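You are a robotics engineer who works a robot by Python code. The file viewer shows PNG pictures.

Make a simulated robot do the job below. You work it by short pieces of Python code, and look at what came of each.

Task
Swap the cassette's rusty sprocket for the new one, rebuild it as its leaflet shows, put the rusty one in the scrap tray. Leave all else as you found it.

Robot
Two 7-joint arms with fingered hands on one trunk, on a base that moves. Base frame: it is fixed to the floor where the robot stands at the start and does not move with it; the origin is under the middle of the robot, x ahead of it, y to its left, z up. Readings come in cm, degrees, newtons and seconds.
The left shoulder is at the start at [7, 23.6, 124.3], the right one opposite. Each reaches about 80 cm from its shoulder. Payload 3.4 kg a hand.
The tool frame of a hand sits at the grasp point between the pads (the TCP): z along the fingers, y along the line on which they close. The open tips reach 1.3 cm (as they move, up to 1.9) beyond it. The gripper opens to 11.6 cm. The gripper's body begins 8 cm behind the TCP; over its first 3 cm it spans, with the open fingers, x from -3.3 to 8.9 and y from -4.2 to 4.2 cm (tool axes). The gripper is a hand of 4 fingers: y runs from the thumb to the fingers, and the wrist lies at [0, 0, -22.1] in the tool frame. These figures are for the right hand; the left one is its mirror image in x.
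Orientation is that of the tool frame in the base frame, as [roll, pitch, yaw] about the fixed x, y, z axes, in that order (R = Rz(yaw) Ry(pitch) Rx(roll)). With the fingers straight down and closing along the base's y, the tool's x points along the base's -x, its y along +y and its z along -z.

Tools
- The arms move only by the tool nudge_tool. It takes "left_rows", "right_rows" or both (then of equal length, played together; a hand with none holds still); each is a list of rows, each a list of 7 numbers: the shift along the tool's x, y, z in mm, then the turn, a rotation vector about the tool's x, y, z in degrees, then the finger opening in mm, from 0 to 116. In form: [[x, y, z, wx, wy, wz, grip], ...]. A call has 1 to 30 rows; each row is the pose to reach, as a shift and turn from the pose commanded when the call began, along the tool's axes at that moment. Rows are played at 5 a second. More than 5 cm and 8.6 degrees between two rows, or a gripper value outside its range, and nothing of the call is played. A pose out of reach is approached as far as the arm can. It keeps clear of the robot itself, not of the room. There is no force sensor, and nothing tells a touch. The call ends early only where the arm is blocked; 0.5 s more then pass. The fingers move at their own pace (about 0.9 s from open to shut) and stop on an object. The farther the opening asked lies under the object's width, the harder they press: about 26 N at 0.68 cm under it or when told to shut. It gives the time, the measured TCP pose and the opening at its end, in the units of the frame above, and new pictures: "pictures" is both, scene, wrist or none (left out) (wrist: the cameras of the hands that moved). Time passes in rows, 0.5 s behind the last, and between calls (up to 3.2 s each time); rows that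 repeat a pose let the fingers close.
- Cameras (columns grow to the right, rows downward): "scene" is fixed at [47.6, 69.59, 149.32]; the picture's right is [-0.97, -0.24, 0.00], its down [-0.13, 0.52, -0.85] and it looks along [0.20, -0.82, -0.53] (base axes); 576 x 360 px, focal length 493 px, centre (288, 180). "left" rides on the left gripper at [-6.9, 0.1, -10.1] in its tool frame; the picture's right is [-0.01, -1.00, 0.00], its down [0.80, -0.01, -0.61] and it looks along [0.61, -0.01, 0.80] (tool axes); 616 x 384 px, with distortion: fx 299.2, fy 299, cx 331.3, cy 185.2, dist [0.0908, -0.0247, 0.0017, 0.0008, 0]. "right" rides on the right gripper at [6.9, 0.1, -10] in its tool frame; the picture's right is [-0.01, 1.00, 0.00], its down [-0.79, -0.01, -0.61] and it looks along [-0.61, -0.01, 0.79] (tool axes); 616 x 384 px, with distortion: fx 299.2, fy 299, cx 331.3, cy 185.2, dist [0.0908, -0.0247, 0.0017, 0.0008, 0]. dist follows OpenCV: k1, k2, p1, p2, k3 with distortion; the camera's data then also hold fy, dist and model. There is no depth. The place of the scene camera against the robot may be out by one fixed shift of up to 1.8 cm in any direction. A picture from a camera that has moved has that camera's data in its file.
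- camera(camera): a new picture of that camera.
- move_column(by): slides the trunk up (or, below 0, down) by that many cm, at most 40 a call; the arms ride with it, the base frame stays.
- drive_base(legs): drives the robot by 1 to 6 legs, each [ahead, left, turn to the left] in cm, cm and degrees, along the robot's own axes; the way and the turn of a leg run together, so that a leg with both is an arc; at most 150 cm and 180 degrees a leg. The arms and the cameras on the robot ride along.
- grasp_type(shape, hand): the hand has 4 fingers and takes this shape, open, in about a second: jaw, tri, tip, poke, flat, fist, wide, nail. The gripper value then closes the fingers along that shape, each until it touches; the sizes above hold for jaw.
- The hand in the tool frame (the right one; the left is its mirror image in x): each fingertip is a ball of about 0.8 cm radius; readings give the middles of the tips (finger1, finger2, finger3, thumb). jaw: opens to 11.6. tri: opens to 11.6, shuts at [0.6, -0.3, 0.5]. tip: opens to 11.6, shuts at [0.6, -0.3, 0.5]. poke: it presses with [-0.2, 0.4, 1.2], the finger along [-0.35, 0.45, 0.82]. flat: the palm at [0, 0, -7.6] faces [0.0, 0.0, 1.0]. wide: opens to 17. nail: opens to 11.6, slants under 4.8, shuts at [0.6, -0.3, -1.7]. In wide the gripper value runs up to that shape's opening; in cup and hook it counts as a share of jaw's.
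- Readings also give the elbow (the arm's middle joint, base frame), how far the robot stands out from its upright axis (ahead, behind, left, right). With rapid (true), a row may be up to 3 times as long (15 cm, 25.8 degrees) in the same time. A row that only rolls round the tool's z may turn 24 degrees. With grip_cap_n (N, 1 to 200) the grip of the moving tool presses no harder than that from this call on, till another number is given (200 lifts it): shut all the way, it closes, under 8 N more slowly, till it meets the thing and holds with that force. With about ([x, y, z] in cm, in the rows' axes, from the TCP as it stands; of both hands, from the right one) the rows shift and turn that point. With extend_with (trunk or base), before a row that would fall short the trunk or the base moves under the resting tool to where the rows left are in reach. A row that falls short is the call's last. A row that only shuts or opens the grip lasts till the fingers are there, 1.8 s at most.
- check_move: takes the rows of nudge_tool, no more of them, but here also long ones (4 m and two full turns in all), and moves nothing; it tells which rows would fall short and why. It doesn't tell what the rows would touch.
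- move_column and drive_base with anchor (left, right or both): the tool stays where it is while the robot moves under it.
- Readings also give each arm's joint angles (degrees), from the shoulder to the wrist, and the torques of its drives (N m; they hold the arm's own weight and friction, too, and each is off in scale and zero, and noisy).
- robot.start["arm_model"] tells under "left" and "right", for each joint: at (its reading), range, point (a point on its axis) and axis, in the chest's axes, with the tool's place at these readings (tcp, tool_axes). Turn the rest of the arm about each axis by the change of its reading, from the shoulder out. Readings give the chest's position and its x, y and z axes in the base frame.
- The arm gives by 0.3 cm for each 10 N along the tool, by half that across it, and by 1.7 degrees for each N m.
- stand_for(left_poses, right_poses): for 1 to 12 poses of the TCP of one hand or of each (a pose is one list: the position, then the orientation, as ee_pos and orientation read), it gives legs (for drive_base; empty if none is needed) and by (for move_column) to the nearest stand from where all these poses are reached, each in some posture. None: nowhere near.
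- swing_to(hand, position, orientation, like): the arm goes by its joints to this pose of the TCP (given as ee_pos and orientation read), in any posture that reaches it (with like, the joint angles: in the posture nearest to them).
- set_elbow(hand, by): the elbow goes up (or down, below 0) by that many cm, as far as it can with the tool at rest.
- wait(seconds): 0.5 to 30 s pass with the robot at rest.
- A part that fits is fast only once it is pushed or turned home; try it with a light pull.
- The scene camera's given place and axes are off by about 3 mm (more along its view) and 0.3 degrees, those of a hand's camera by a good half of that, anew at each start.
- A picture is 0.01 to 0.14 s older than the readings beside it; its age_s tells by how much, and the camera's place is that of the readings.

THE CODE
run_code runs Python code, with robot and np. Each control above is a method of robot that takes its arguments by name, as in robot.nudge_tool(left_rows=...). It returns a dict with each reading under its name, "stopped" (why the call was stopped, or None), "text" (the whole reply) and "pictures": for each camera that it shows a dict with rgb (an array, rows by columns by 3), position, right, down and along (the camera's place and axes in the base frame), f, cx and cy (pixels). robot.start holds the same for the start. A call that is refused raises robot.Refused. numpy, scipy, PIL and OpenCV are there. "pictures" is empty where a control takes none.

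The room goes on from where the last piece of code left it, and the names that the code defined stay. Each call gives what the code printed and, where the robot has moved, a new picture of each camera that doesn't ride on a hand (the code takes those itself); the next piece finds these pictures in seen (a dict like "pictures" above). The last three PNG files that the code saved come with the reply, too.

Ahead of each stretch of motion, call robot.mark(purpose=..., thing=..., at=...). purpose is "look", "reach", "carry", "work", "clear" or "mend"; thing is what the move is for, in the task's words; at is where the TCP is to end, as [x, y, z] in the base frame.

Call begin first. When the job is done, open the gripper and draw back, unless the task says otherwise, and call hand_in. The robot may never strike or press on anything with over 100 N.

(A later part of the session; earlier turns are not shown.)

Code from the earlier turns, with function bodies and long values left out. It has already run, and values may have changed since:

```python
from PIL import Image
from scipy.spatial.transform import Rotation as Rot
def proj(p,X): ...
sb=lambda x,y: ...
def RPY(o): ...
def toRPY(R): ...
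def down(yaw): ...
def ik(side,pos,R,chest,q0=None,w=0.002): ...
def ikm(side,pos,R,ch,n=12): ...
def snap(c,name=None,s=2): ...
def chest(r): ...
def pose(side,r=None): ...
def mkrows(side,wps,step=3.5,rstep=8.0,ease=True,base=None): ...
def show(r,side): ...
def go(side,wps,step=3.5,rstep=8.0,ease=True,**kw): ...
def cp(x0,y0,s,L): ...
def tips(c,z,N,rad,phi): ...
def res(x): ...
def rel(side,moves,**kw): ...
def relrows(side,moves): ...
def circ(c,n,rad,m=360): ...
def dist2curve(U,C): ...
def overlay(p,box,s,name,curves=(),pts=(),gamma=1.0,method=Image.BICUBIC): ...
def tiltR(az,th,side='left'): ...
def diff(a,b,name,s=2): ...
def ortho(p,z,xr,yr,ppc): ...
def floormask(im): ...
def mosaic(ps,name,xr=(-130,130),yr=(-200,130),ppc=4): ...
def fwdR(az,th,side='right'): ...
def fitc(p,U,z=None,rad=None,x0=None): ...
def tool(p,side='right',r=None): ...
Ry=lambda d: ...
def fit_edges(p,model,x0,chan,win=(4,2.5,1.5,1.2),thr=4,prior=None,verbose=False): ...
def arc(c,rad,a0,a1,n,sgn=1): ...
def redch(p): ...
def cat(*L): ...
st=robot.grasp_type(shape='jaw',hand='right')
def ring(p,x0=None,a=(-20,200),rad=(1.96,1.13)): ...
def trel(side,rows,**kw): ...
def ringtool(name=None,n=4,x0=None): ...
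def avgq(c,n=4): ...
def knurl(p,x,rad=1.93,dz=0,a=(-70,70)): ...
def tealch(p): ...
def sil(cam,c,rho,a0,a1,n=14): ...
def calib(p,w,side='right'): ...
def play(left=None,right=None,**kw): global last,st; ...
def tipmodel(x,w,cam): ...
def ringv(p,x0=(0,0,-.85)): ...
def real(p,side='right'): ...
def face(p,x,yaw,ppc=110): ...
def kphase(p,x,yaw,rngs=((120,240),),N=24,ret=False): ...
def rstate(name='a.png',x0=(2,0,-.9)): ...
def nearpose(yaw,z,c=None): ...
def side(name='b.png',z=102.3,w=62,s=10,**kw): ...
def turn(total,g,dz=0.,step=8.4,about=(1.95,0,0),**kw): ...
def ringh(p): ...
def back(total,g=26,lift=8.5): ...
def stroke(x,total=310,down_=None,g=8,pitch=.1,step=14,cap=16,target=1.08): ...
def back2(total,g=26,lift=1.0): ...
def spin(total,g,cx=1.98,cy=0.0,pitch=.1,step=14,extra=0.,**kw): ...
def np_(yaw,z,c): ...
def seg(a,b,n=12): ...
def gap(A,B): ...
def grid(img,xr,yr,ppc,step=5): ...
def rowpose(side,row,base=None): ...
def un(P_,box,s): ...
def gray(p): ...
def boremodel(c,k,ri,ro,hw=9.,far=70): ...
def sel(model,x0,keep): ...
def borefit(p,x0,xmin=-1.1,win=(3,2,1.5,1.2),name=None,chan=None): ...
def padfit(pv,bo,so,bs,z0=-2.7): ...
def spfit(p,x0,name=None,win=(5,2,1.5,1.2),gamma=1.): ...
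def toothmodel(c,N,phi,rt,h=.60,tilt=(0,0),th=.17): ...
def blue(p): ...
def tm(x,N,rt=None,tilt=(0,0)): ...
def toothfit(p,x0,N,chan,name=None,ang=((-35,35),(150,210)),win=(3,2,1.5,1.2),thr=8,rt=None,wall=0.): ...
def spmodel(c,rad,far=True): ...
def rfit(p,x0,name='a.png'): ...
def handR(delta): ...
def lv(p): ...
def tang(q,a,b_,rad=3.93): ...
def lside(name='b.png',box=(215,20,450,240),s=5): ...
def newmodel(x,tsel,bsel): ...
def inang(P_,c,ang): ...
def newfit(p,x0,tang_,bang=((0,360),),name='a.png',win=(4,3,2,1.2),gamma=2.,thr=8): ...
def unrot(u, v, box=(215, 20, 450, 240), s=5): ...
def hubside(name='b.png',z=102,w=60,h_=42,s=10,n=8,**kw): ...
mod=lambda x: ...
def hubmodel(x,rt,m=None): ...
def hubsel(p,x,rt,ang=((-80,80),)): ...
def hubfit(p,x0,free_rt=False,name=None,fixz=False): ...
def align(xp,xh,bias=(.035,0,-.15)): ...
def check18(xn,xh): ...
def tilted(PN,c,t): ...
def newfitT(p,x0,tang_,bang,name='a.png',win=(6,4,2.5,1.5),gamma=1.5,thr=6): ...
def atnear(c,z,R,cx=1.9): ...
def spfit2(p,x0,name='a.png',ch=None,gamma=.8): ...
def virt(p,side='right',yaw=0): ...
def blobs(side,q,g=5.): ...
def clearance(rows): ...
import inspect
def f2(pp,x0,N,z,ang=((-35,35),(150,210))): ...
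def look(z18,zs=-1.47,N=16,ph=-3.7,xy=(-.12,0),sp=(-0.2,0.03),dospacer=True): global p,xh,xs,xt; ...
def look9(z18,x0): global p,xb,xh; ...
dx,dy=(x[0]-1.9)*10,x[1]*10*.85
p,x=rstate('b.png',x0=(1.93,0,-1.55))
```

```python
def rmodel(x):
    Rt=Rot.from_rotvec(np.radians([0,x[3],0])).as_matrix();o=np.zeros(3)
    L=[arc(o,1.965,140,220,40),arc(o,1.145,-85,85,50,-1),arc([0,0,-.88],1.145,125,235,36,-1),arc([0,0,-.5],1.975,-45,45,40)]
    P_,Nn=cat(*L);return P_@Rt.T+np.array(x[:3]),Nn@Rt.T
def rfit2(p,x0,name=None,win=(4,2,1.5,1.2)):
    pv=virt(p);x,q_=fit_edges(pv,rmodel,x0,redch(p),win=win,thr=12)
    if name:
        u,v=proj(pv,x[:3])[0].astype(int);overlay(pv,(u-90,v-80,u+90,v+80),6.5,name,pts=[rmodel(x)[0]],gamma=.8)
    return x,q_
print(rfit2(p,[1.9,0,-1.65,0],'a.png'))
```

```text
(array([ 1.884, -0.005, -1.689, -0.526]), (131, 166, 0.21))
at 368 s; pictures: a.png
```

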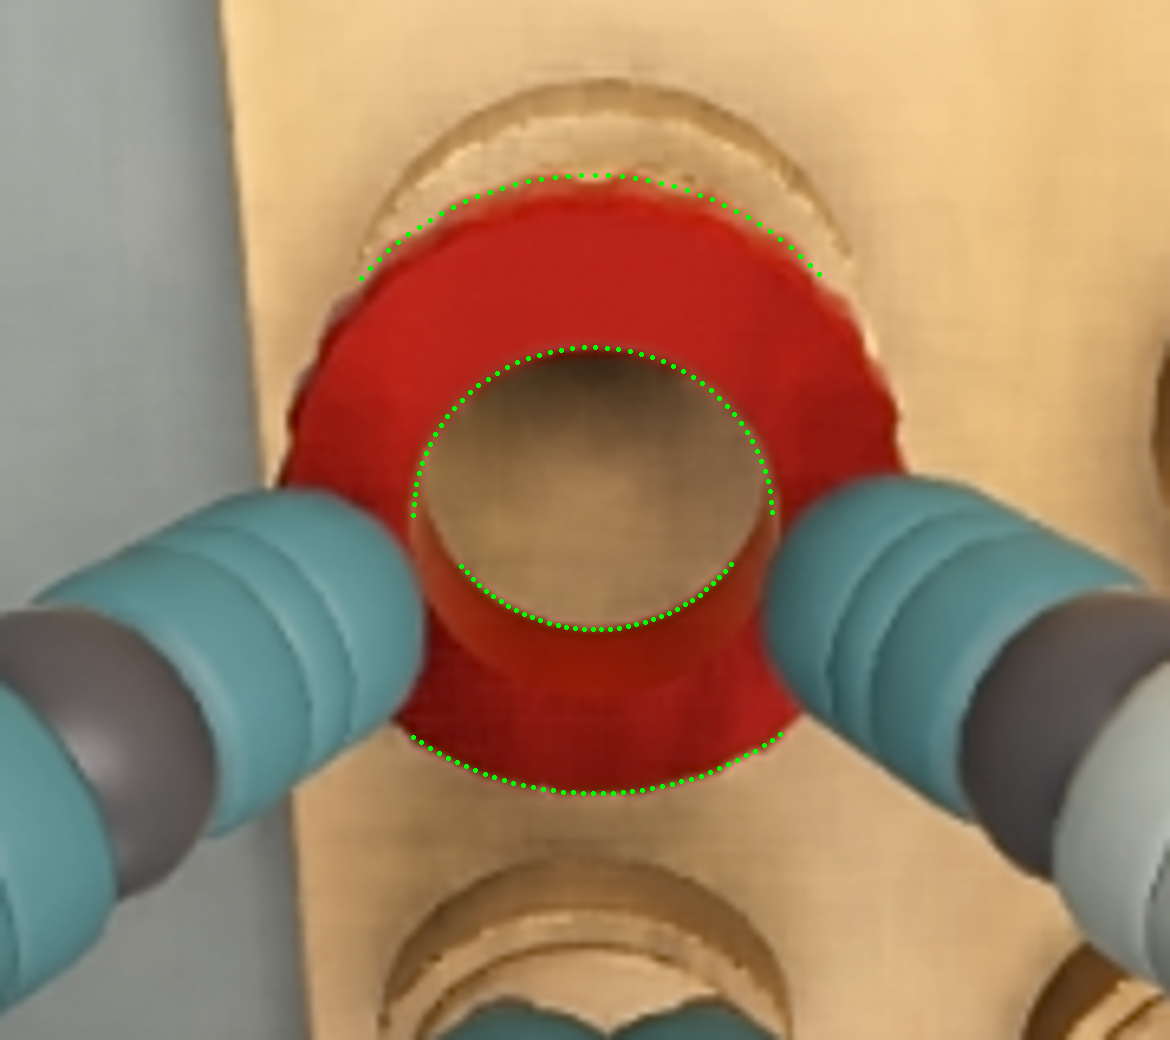

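```python
go('right',[((64.7,-2,93.2),down(92),8)],step=1.5)
p=avgq('right',8);xr,q=rfit2(p,[1.88,0,-1.69,0],'a.png');print(xr,q)
for yaw in (120,130,142):
    P_,R_=nearpose(yaw,104.2,(56.97,-16.2));qq,e=ik('right',P_,R_,chest(st),st['right_joint angles']);print(yaw,P_,np.round(qq),e,gap(blobs('right',qq,.8),blobs('left',st['left_joint angles'],st['left_grip_width'])))
for yaw in (100,60,30,0,-30,-60,-90,-120,-150,-168):
    P_,R_=nearpose(yaw,103.5,(56.9,-16.15));qq,e=ik('right',P_,R_,chest(st),qq);print(yaw,np.round(qq),round(e,3),gap(blobs('right',qq,2.6),blobs('left',st['left_joint angles'],st['left_grip_width'])))
```

```text
right t 368.8 pos [64.8, -2.02, 93.3] ori [-179.9, -0.3, 91.7] w 1.52 q [90.0, 11.7, -108.1, 91.0, -90.4, 71.5, -102.4] stopped None
   tips [[1.88, 1.78, 0.52], [-1.92, 0.6, 0.21], [-1.86, -0.51, 0.2], [1.79, -1.79, 0.49]] tq [12.81, -0.86, 9.1, 0.11, -0.23, -0.05, 0.09]
[ 1.897 -0.007 -1.687 -0.796] (105, 166, 0.13)
120 [ 57.92  -17.845 104.2  ] [ 104.   51. -103.  129.  -85.   83. -134.] 0.0010539384501711655 (8.8, 'cam', 'fing')
130 [ 58.191 -17.655 104.2  ] [ 103.   51. -103.  128.  -85.   83. -144.] 0.001136017883946644 (9.1, 'cam', 'fing')
142 [ 58.467 -17.37  104.2  ] [ 103.   50. -102.  127.  -85.   83. -156.] 0.0012556211659599757 (9.5, 'cam', 'fing')
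100 [ 103.   52. -104.  130.  -86.   82. -113.] 0.001 (8.2, 'cam', 'fing')
60 [ 104.   52. -105.  133.  -86.   82.  -71.] 0.001 (7.9, 'fing', 'fing')
30 [ 105.   51. -105.  134.  -86.   81.  -39.] 0.001 (6.4, 'fing', 'fing')
0 [ 105.   49. -105.  134.  -85.   80.   -7.] 0.001 (5.6, 'fing', 'fing')
-30 [ 106.   46. -106.  132.  -85.   80.   24.] 0.001 (5.1, 'fing', 'fing')
-60 [ 106.   44. -106.  130.  -84.   79.   54.] 0.001 (6.8, 'fing', 'fing')
-90 [ 107.   43. -107.  128.  -83.   78.   82.] 0.001 (6.2, 'fing', 'fing')
-120 [ 108.   43. -108.  126.  -83.   78.  110.] 0.0 (5.0, 'fing', 'fing')
-150 [ 109.   44. -109.  125.  -82.   77.  138.] 0.0 (6.2, 'fing', 'fing')
-168 [ 109.   45. -110.  125.  -82.   77.  155.] 0.0 (6.3, 'fing', 'fing')
at 369 s; pictures: scene, a.png
```

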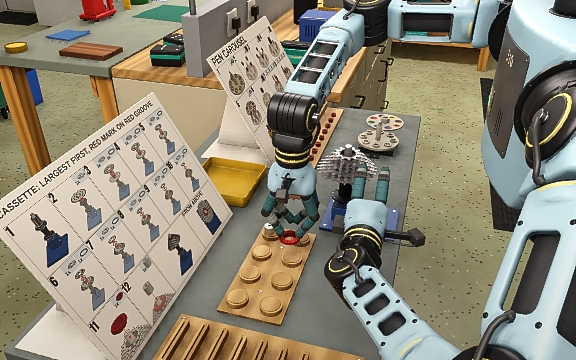

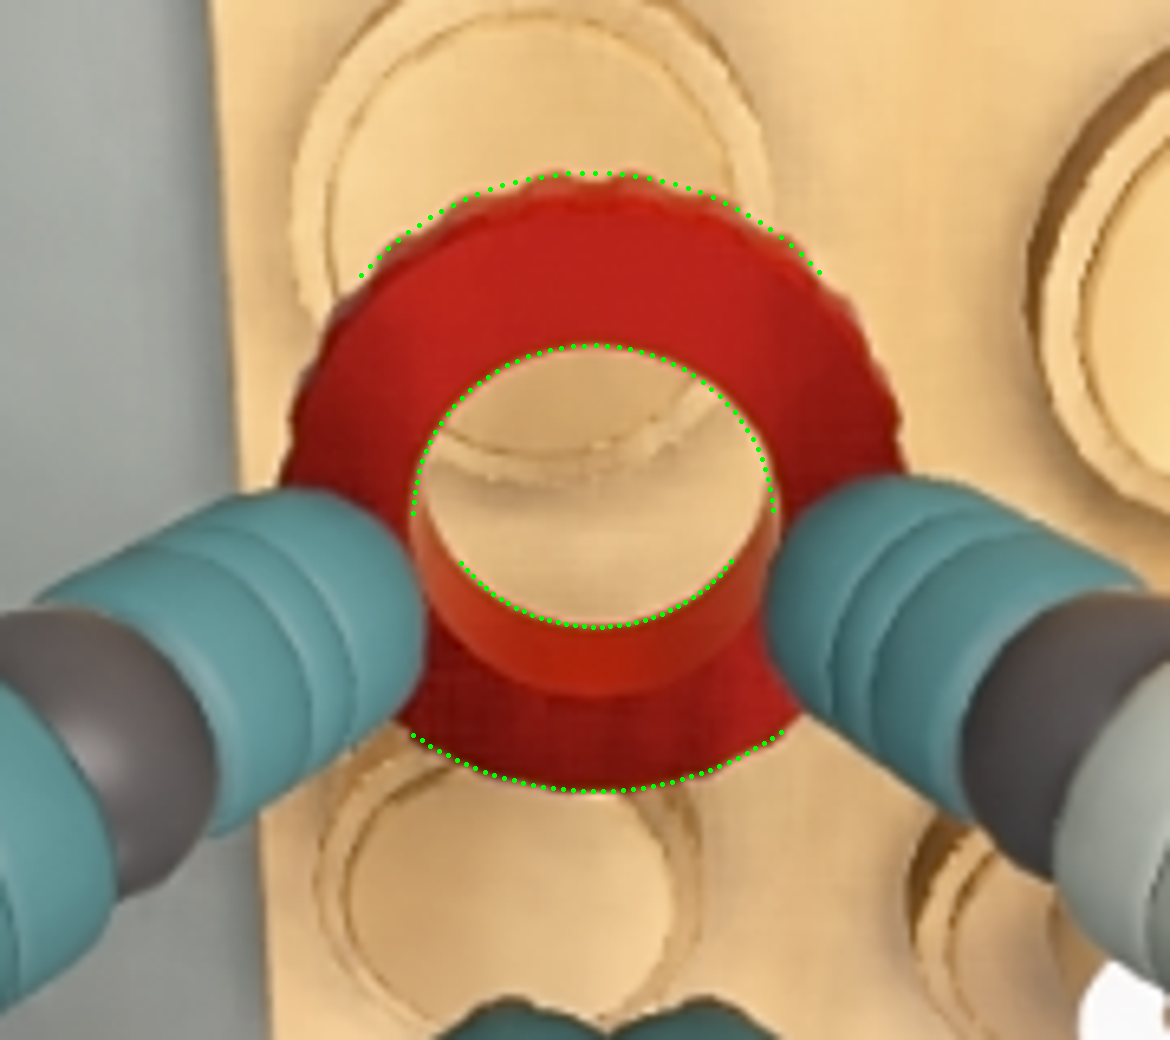

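```python
P1,R1=nearpose(142,106.5,(56.92,-16.17))
rows=mkrows('right',[((65.8,-6.0,100.5),down(102),8),((63.5,-12,106),down(120),None),((60,-16.2,107),down(136),None),(P1,R1,None,2.)],step=2.8)
cl=clearance(rows);print(len(rows),cl)
play(right=rows)
p=avgq('right',8);xr,q=rfit2(p,xr,'a.png');print(xr,q)
Image.fromarray(p['rgb']).resize((1232,768)).save('b.png')
hubside('c.png',z=103,w=70,h_=45,s=9);
```

```text
10 [6.5, 7.1, 7.1, 6.7, 7.0, 8.3, 9.2, 9.8, 9.9, 9.9]
right t 372.0 pos [58.39, -17.27, 106.46] ori [-179.8, -0.1, 142.2] w 1.52 q [105.3, 49.5, -99.6, 127.2, -80.9, 85.9, -155.5] stopped None
   tips [[1.88, 1.78, 0.52], [-1.92, 0.6, 0.21], [-1.86, -0.51, 0.2], [1.84, -1.88, 0.46]] tq [9.89, -1.32, 8.21, -0.74, -0.16, -0.06, 0.12]
[ 1.862 -0.024 -1.789  0.662] (152, 166, 0.27)
at 372 s; pictures: scene, a.png, b.png, c.png
```

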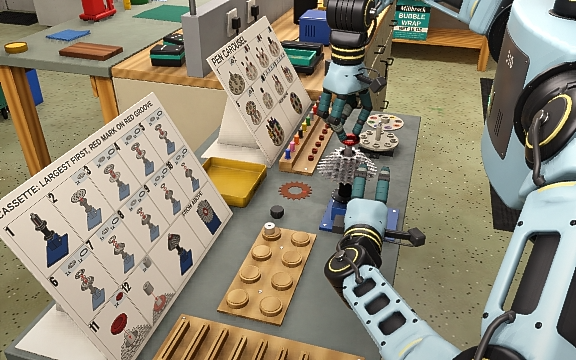

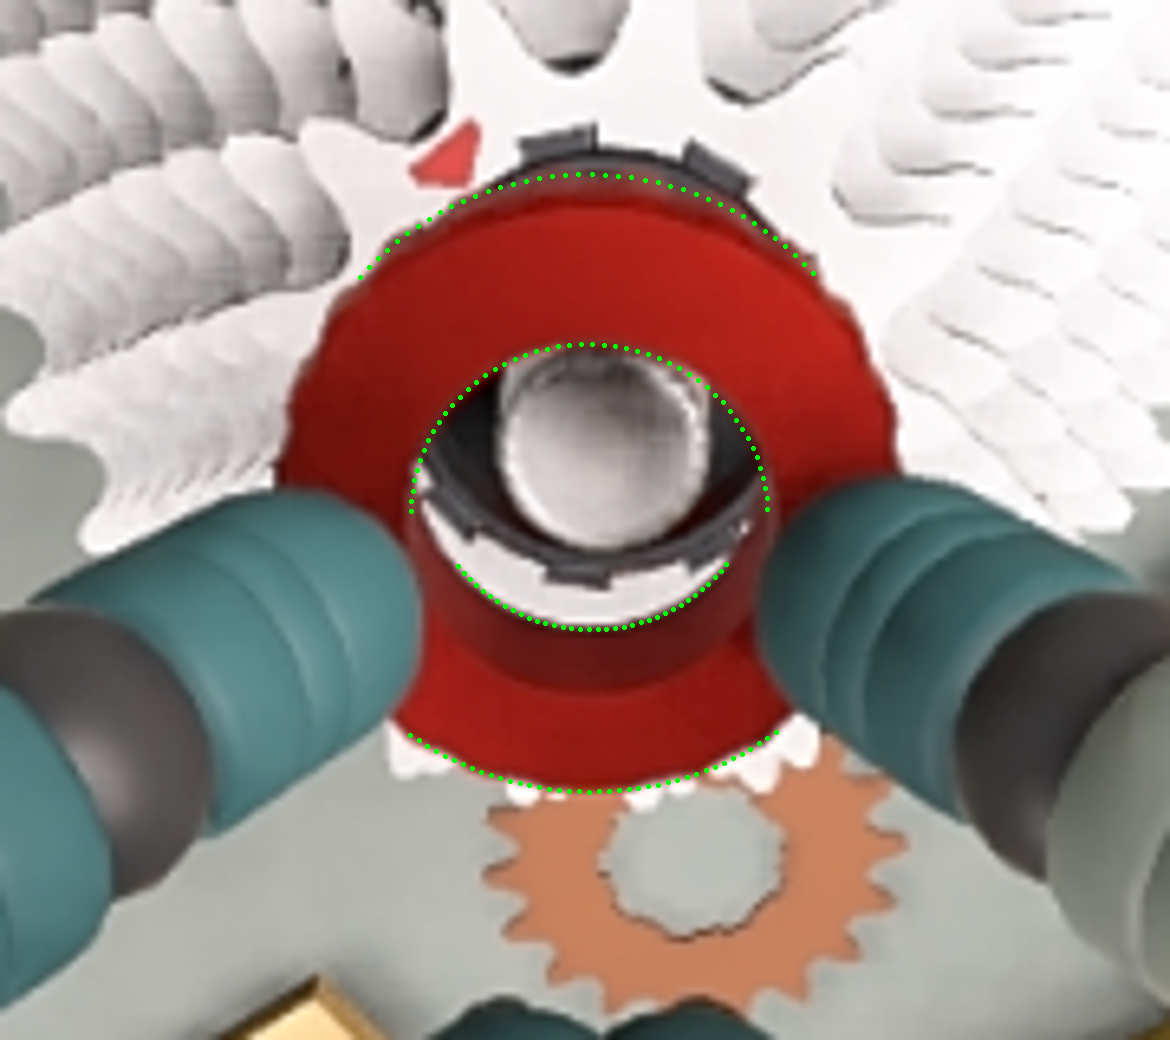

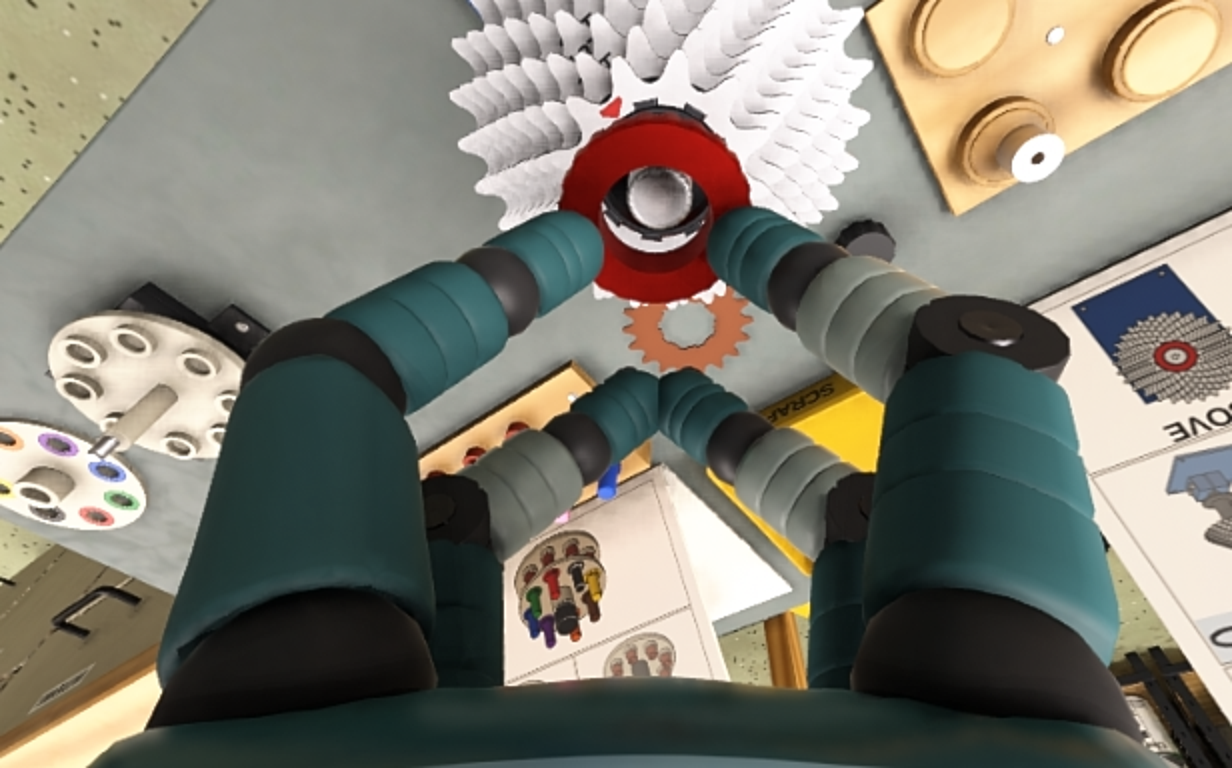

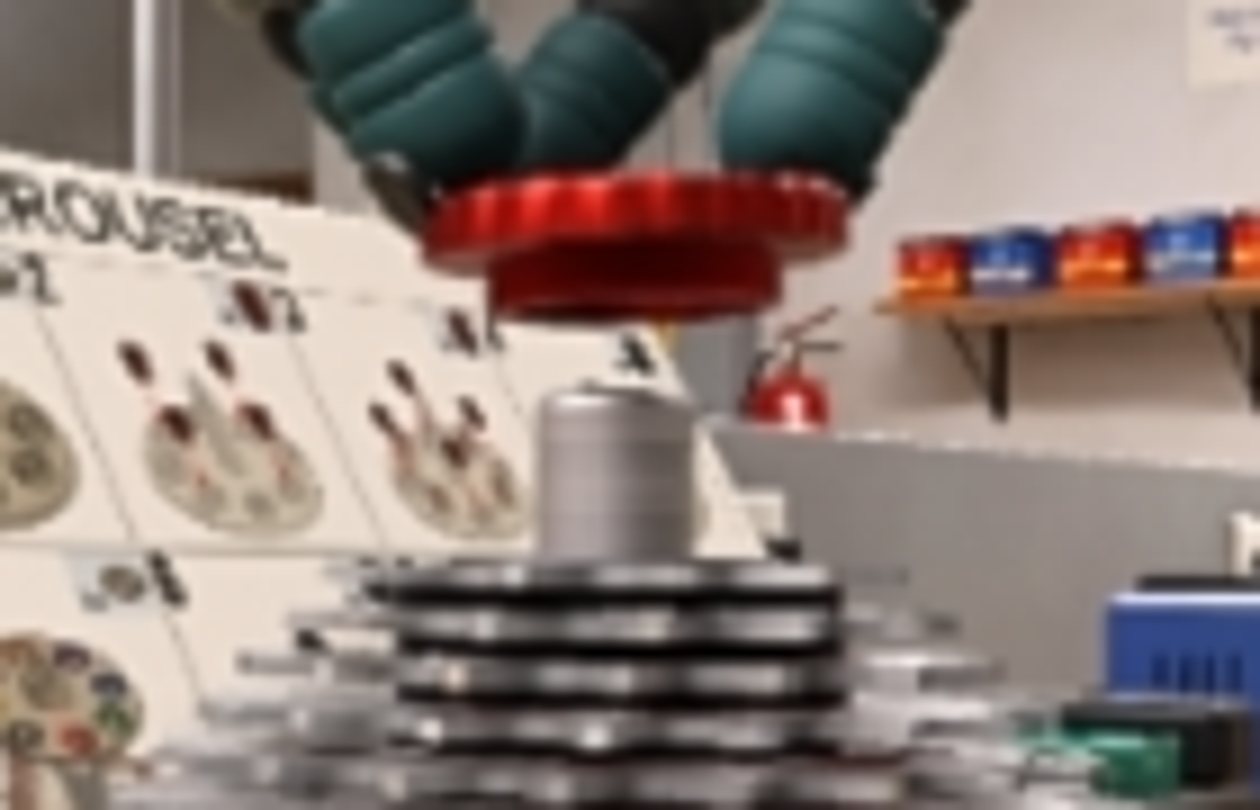

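```python
xh,q=hubfit(p,[1.8,-.1,-6.34,35.3],name='a.png');print(xh,q)
print(hubfit(p,[1.8,-.1,-6.34,35.3],fixz=True))
t,q=f2(p,[1.8,-.1,-5.04,5.3],12,-5.04,ang=((-60,60),));print(t,q)
pv=virt(p)
overlay(pv,(250,0,410,160),7,'b.png',curves=[circ([t[0],t[1],-5.04],[0,0,1],1.6),circ([t[0],t[1],-3.42],[0,0,1],.72)],pts=[tm([t[0],t[1],-5.04,t[2]],12)[0]],gamma=1.2)
```

```text
[ 1.732 -0.122 -6.266 35.277] (31, 37, 0.19)
(array([ 1.712, -0.111, -6.34 , 35.243]), (30, 38, 0.25))
[ 1.713 -0.118  5.691] (42, 48, 0.32)
at 372 s; pictures: a.png, b.png
```

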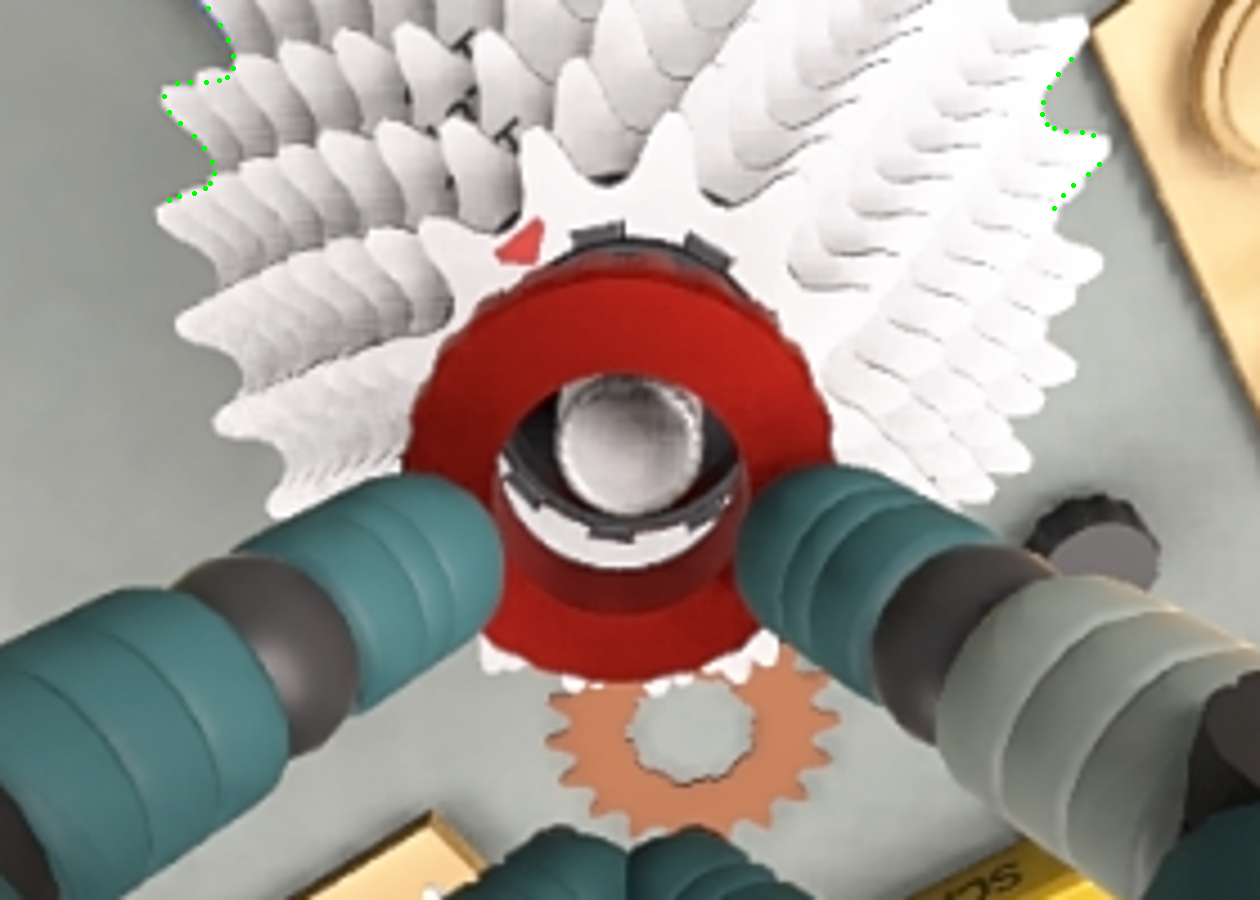

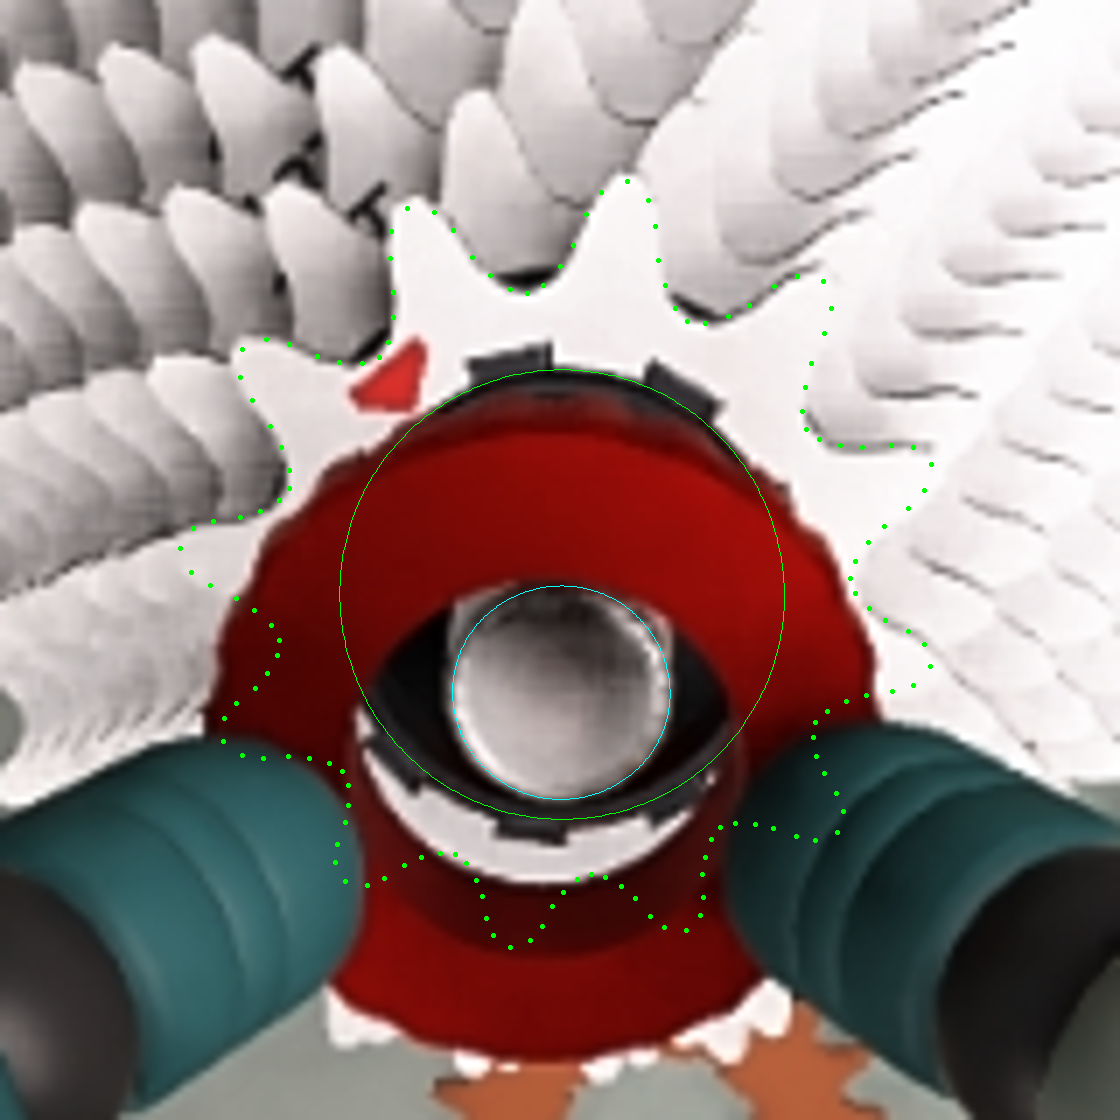

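```python
trel('right',[[-1.2,.6,3,0,0,0,8],[-1.6,.9,10,0,0,0,8],[-1.6,.9,18,0,0,0,8],[-1.6,.9,22,0,0,0,8]])
p=avgq('right',8);xr,q=rfit2(p,xr,'a.png');print(xr,q)
xh,q=hubfit(p,[1.86,0,-4.14,35.3],name='b.png');print(xh,q)
t,q=f2(p,[1.88,0,-2.84,5.6],12,-2.84,ang=((-60,60),));print(t,q)
pl=hubside('c.png',w=70,h_=45,s=9)
```

```text
right t 373.3 pos [58.5, -17.38, 104.3] ori [-179.8, -0.1, 142.2] w 1.52 q [102.8, 49.3, -101.5, 127.1, -84.4, 83.8, -155.4] stopped None
   tips [[1.88, 1.78, 0.52], [-1.92, 0.6, 0.21], [-1.86, -0.51, 0.2], [1.84, -1.88, 0.46]] tq [9.66, -0.53, 8.22, -0.59, -0.21, -0.07, 0.02]
[ 1.863 -0.031 -1.803  0.594] (126, 166, 0.21)
[ 1.891 -0.05  -4.05  35.283] (27, 35, 0.13)
[ 1.874 -0.036  5.982] (38, 48, 0.36)
at 373 s; pictures: scene, a.png, b.png, c.png
```

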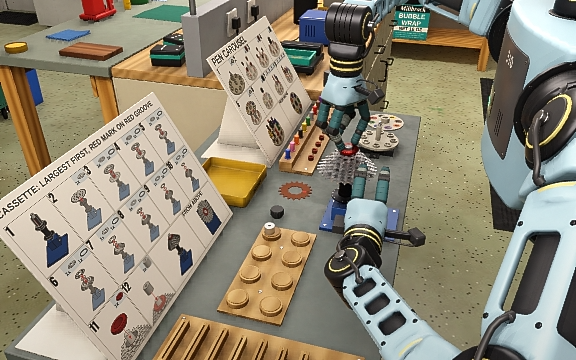

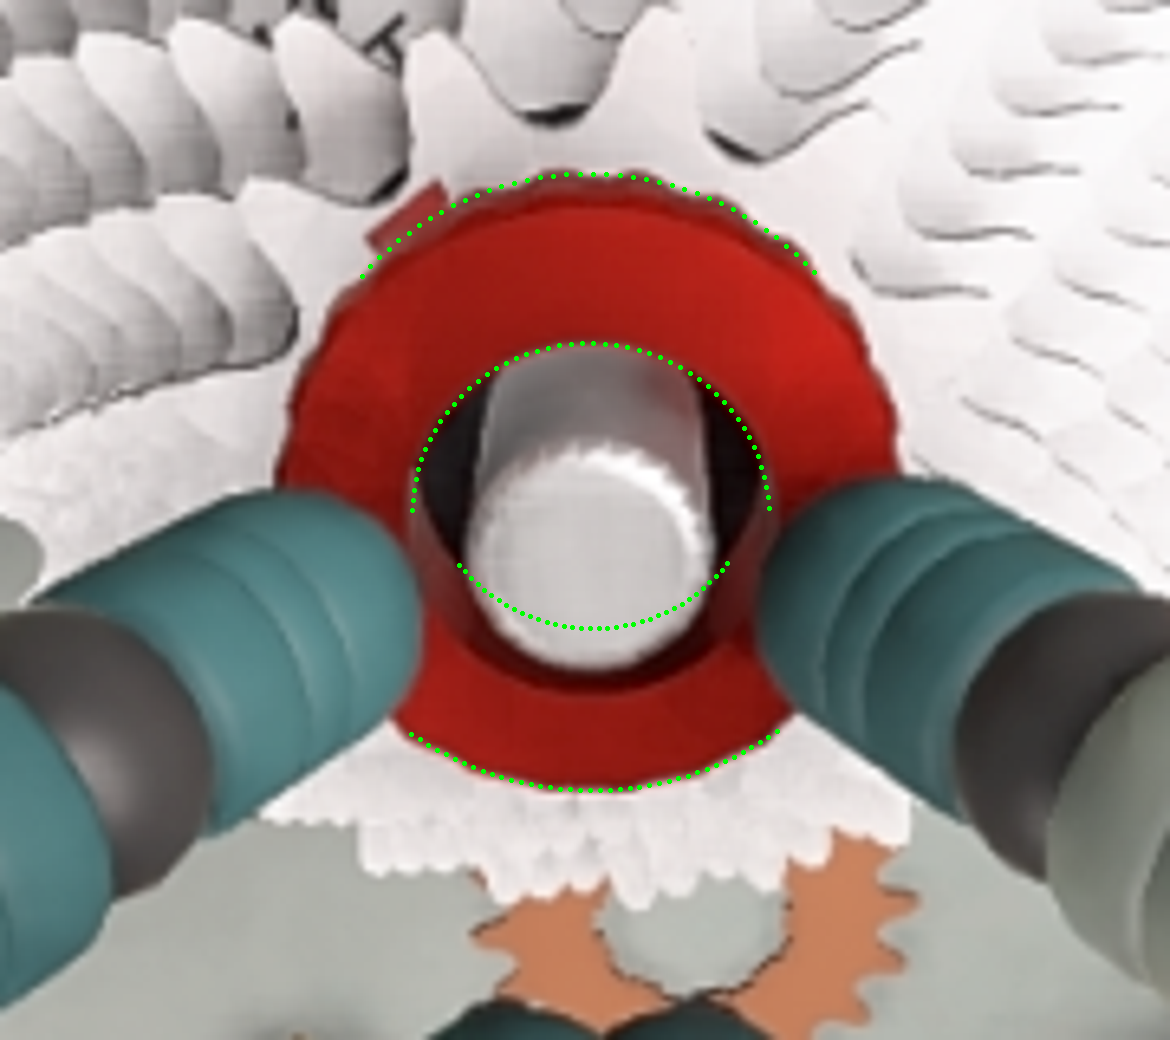

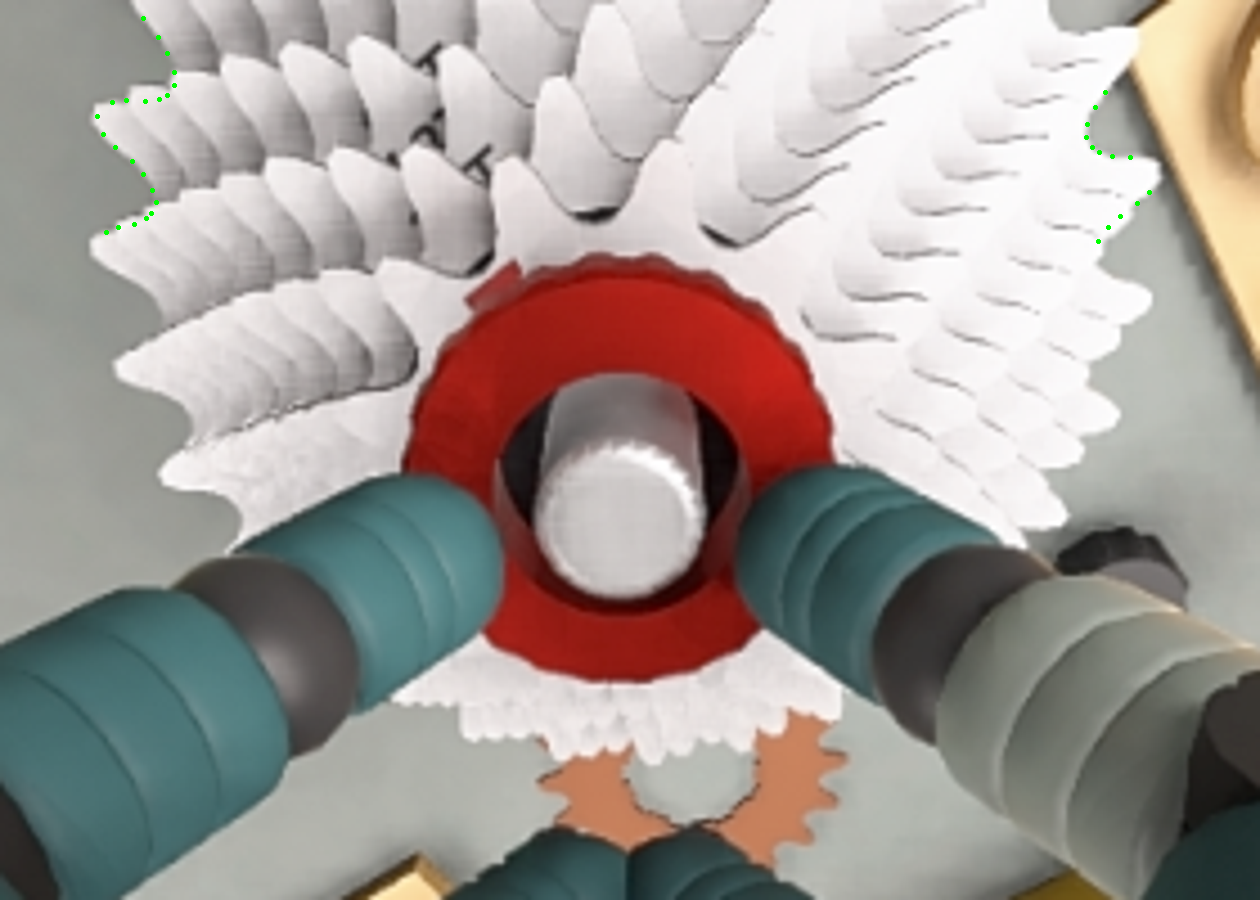

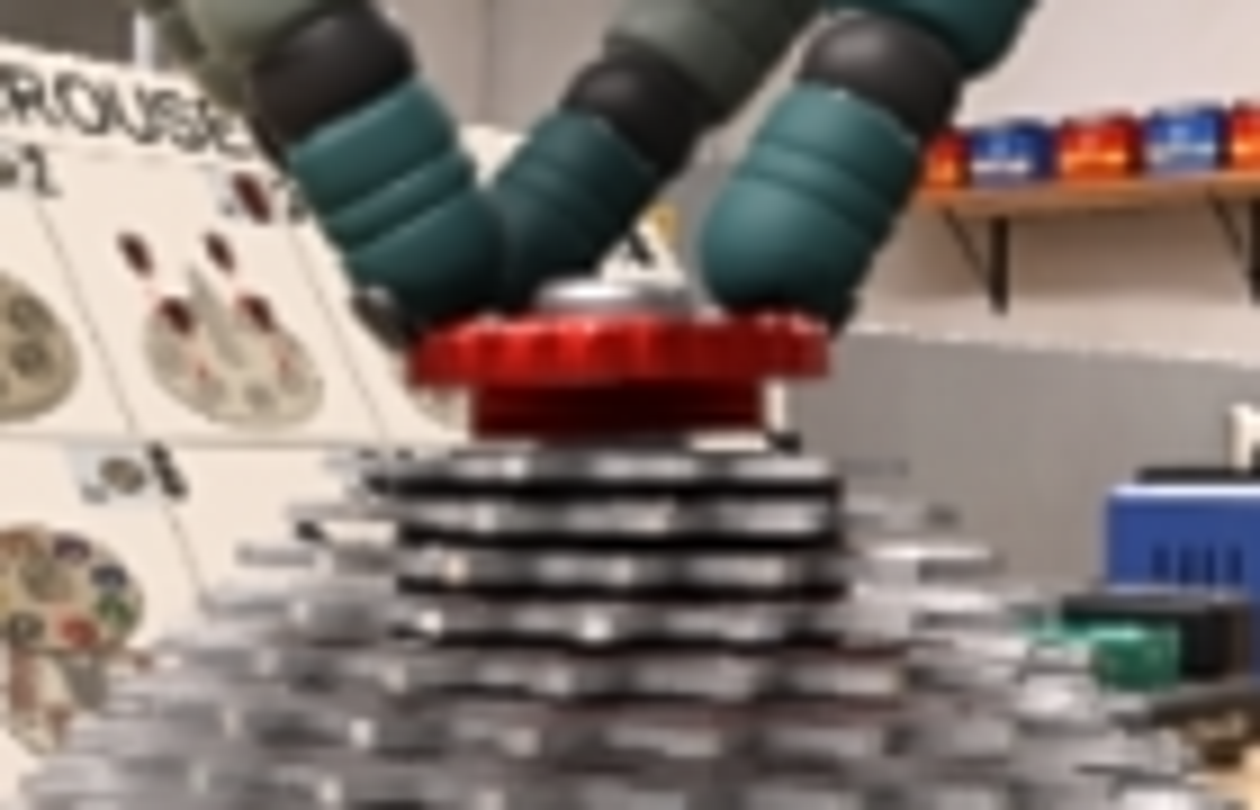

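```python
robot.mark(purpose='work',thing='lockring',at=[58.5,-17.4,103.6])
trel('right',[[0,0,1.5,0,0,0,8],[0,0,3,0,0,0,8],[0,0,4.8,0,0,0,8]])
def ringside(pl):
    """height of the ring's flange over the axle's top, from the side picture (cm)"""
    a=np.rot90(pl['rgb'].astype(float)[pl['box'][1]:pl['box'][3],pl['box'][0]:pl['box'][2]],-1)
    red=a[...,0]-(a[...,1]+a[...,2])/2
    out=[]
    for c in (slice(47,52),slice(62,75),slice(86,91)):
        v=red[25:60,c].mean(1);m=v>v.max()*.5;i=np.where(m)[0]
        f=lambda j,k:j+(k-j)*(v.max()*.5-v[j])/(v[k]-v[j])
        out.append((round(25+f(i[0]-1,i[0]),2),round(25+f(i[-1]+1,i[-1]),2)) if i[0]>0 and i[-1]<len(v)-1 else None)
    return out
print('before',ringside(pl))
p=avgq('right',8);xr,q=rfit2(p,xr,'a.png');print(xr,q)
t,q=f2(p,[1.88,0,-2.6,5.6],12,-2.6,ang=((-60,60),));print(t,q)
pl=hubside('c.png',w=70,h_=45,s=9);print(ringside(pl))
```

```text
right t 374.2 pos [58.58, -17.47, 104.1] ori [-180.0, -0.1, 142.0] w 1.53 q [102.5, 49.3, -101.5, 127.0, -84.8, 83.5, -155.5] stopped None
   tips [[1.88, 1.78, 0.52], [-1.92, 0.6, 0.21], [-1.86, -0.51, 0.2], [1.81, -1.85, 0.39]] tq [6.8, -1.52, 5.4, 0.12, 0.18, -0.51, 0.04]
before [(np.float64(35.76), np.float64(42.75)), (np.float64(34.53), np.float64(41.94)), (np.float64(34.48), np.float64(41.64))]
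[ 1.833  0.004 -1.886  2.178] (129, 166, 0.22)
[ 1.905 -0.     5.628] (39, 48, 0.35)
[(np.float64(38.82), np.float64(45.46)), (np.float64(38.26), np.float64(45.37)), (np.float64(38.81), np.float64(45.24))]
at 374 s; pictures: scene, a.png, c.png
```

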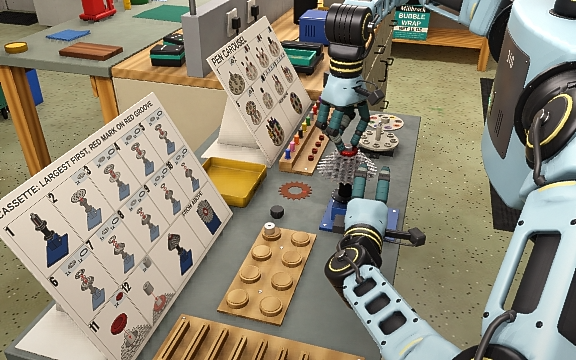

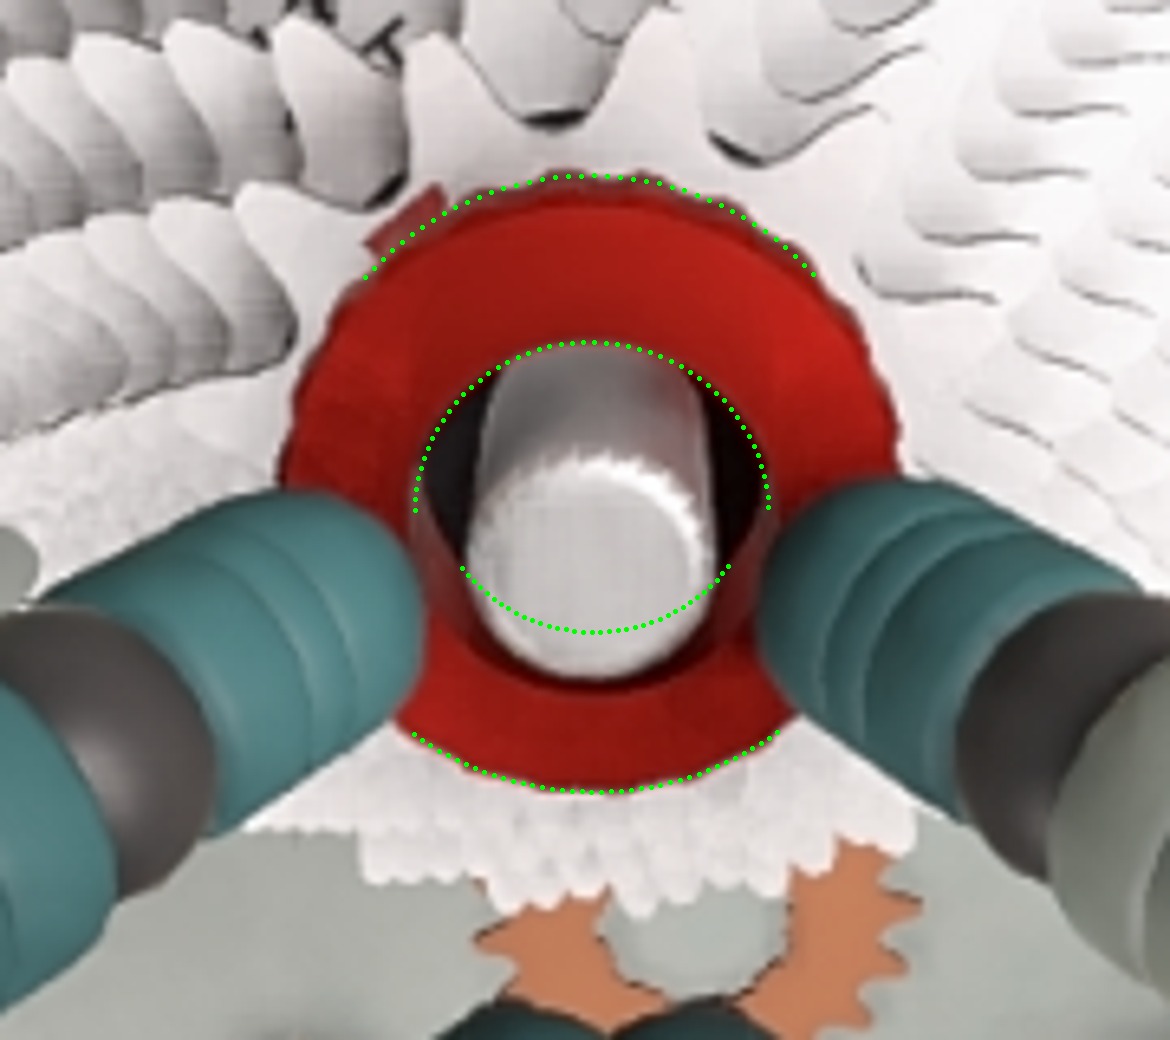

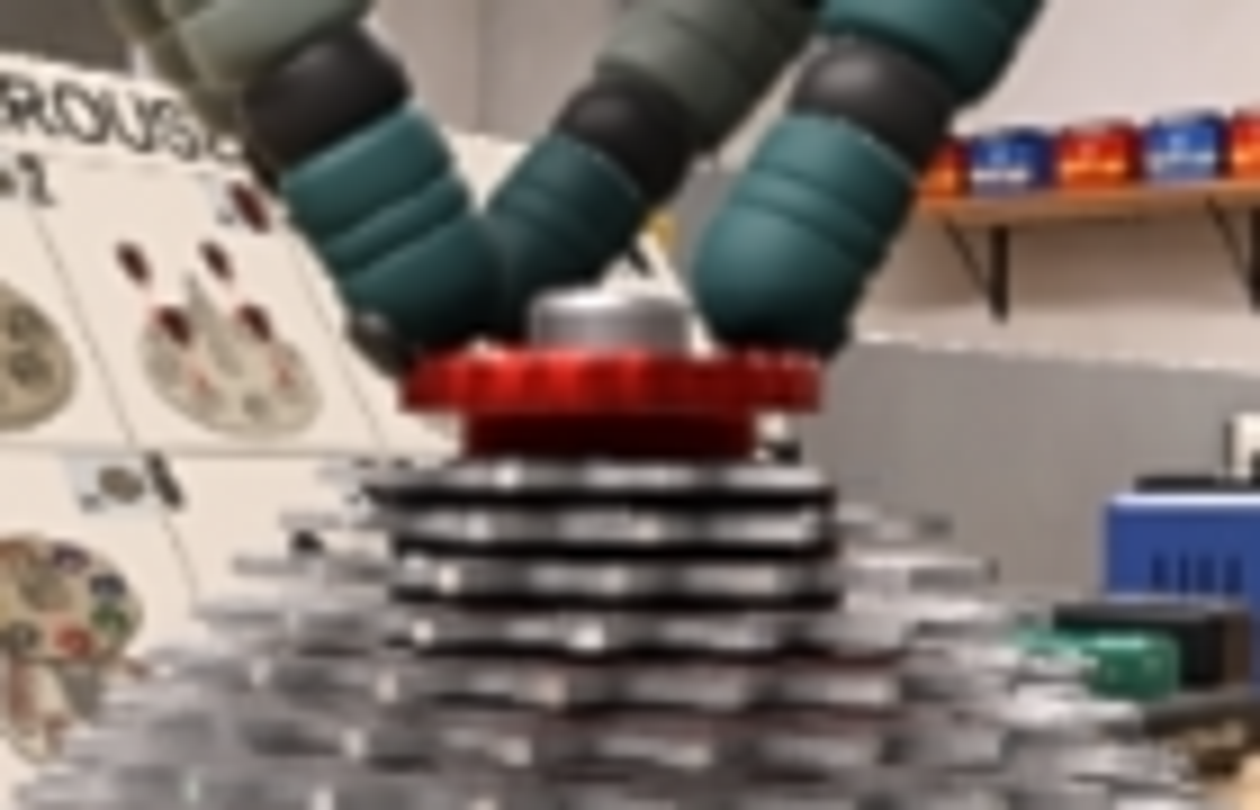

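```python
spin(-310,8,cx=1.9,grip_cap_n=16)
p=avgq('right',8);overlay(p,(220,40,440,220),5.5,'a.png');print(ringv(p,(1.9,0,-1.6)))
pl=hubside('c.png',w=70,h_=45,s=9);print(ringside(pl))
```

```text
right t 379.6 pos [58.91, -15.65, 103.82] ori [179.9, -0.2, -167.8] w 1.53 q [111.7, 43.6, -110.9, 125.0, -80.1, 76.7, 155.3] stopped None
   tips [[1.88, 1.78, 0.52], [-1.92, 0.6, 0.21], [-1.86, -0.51, 0.2], [1.83, -1.78, 0.38]] tq [8.32, -1.85, 5.59, 0.01, 0.27, 0.21, 0.16]
(array([ 1.887, -0.002,  1.656]), (81, 130, 0.1))
[(np.float64(35.9), np.float64(43.02)), (np.float64(35.44), np.float64(42.74)), (np.float64(25.73), np.float64(42.16))]
at 380 s; pictures: scene, a.png, c.png
```

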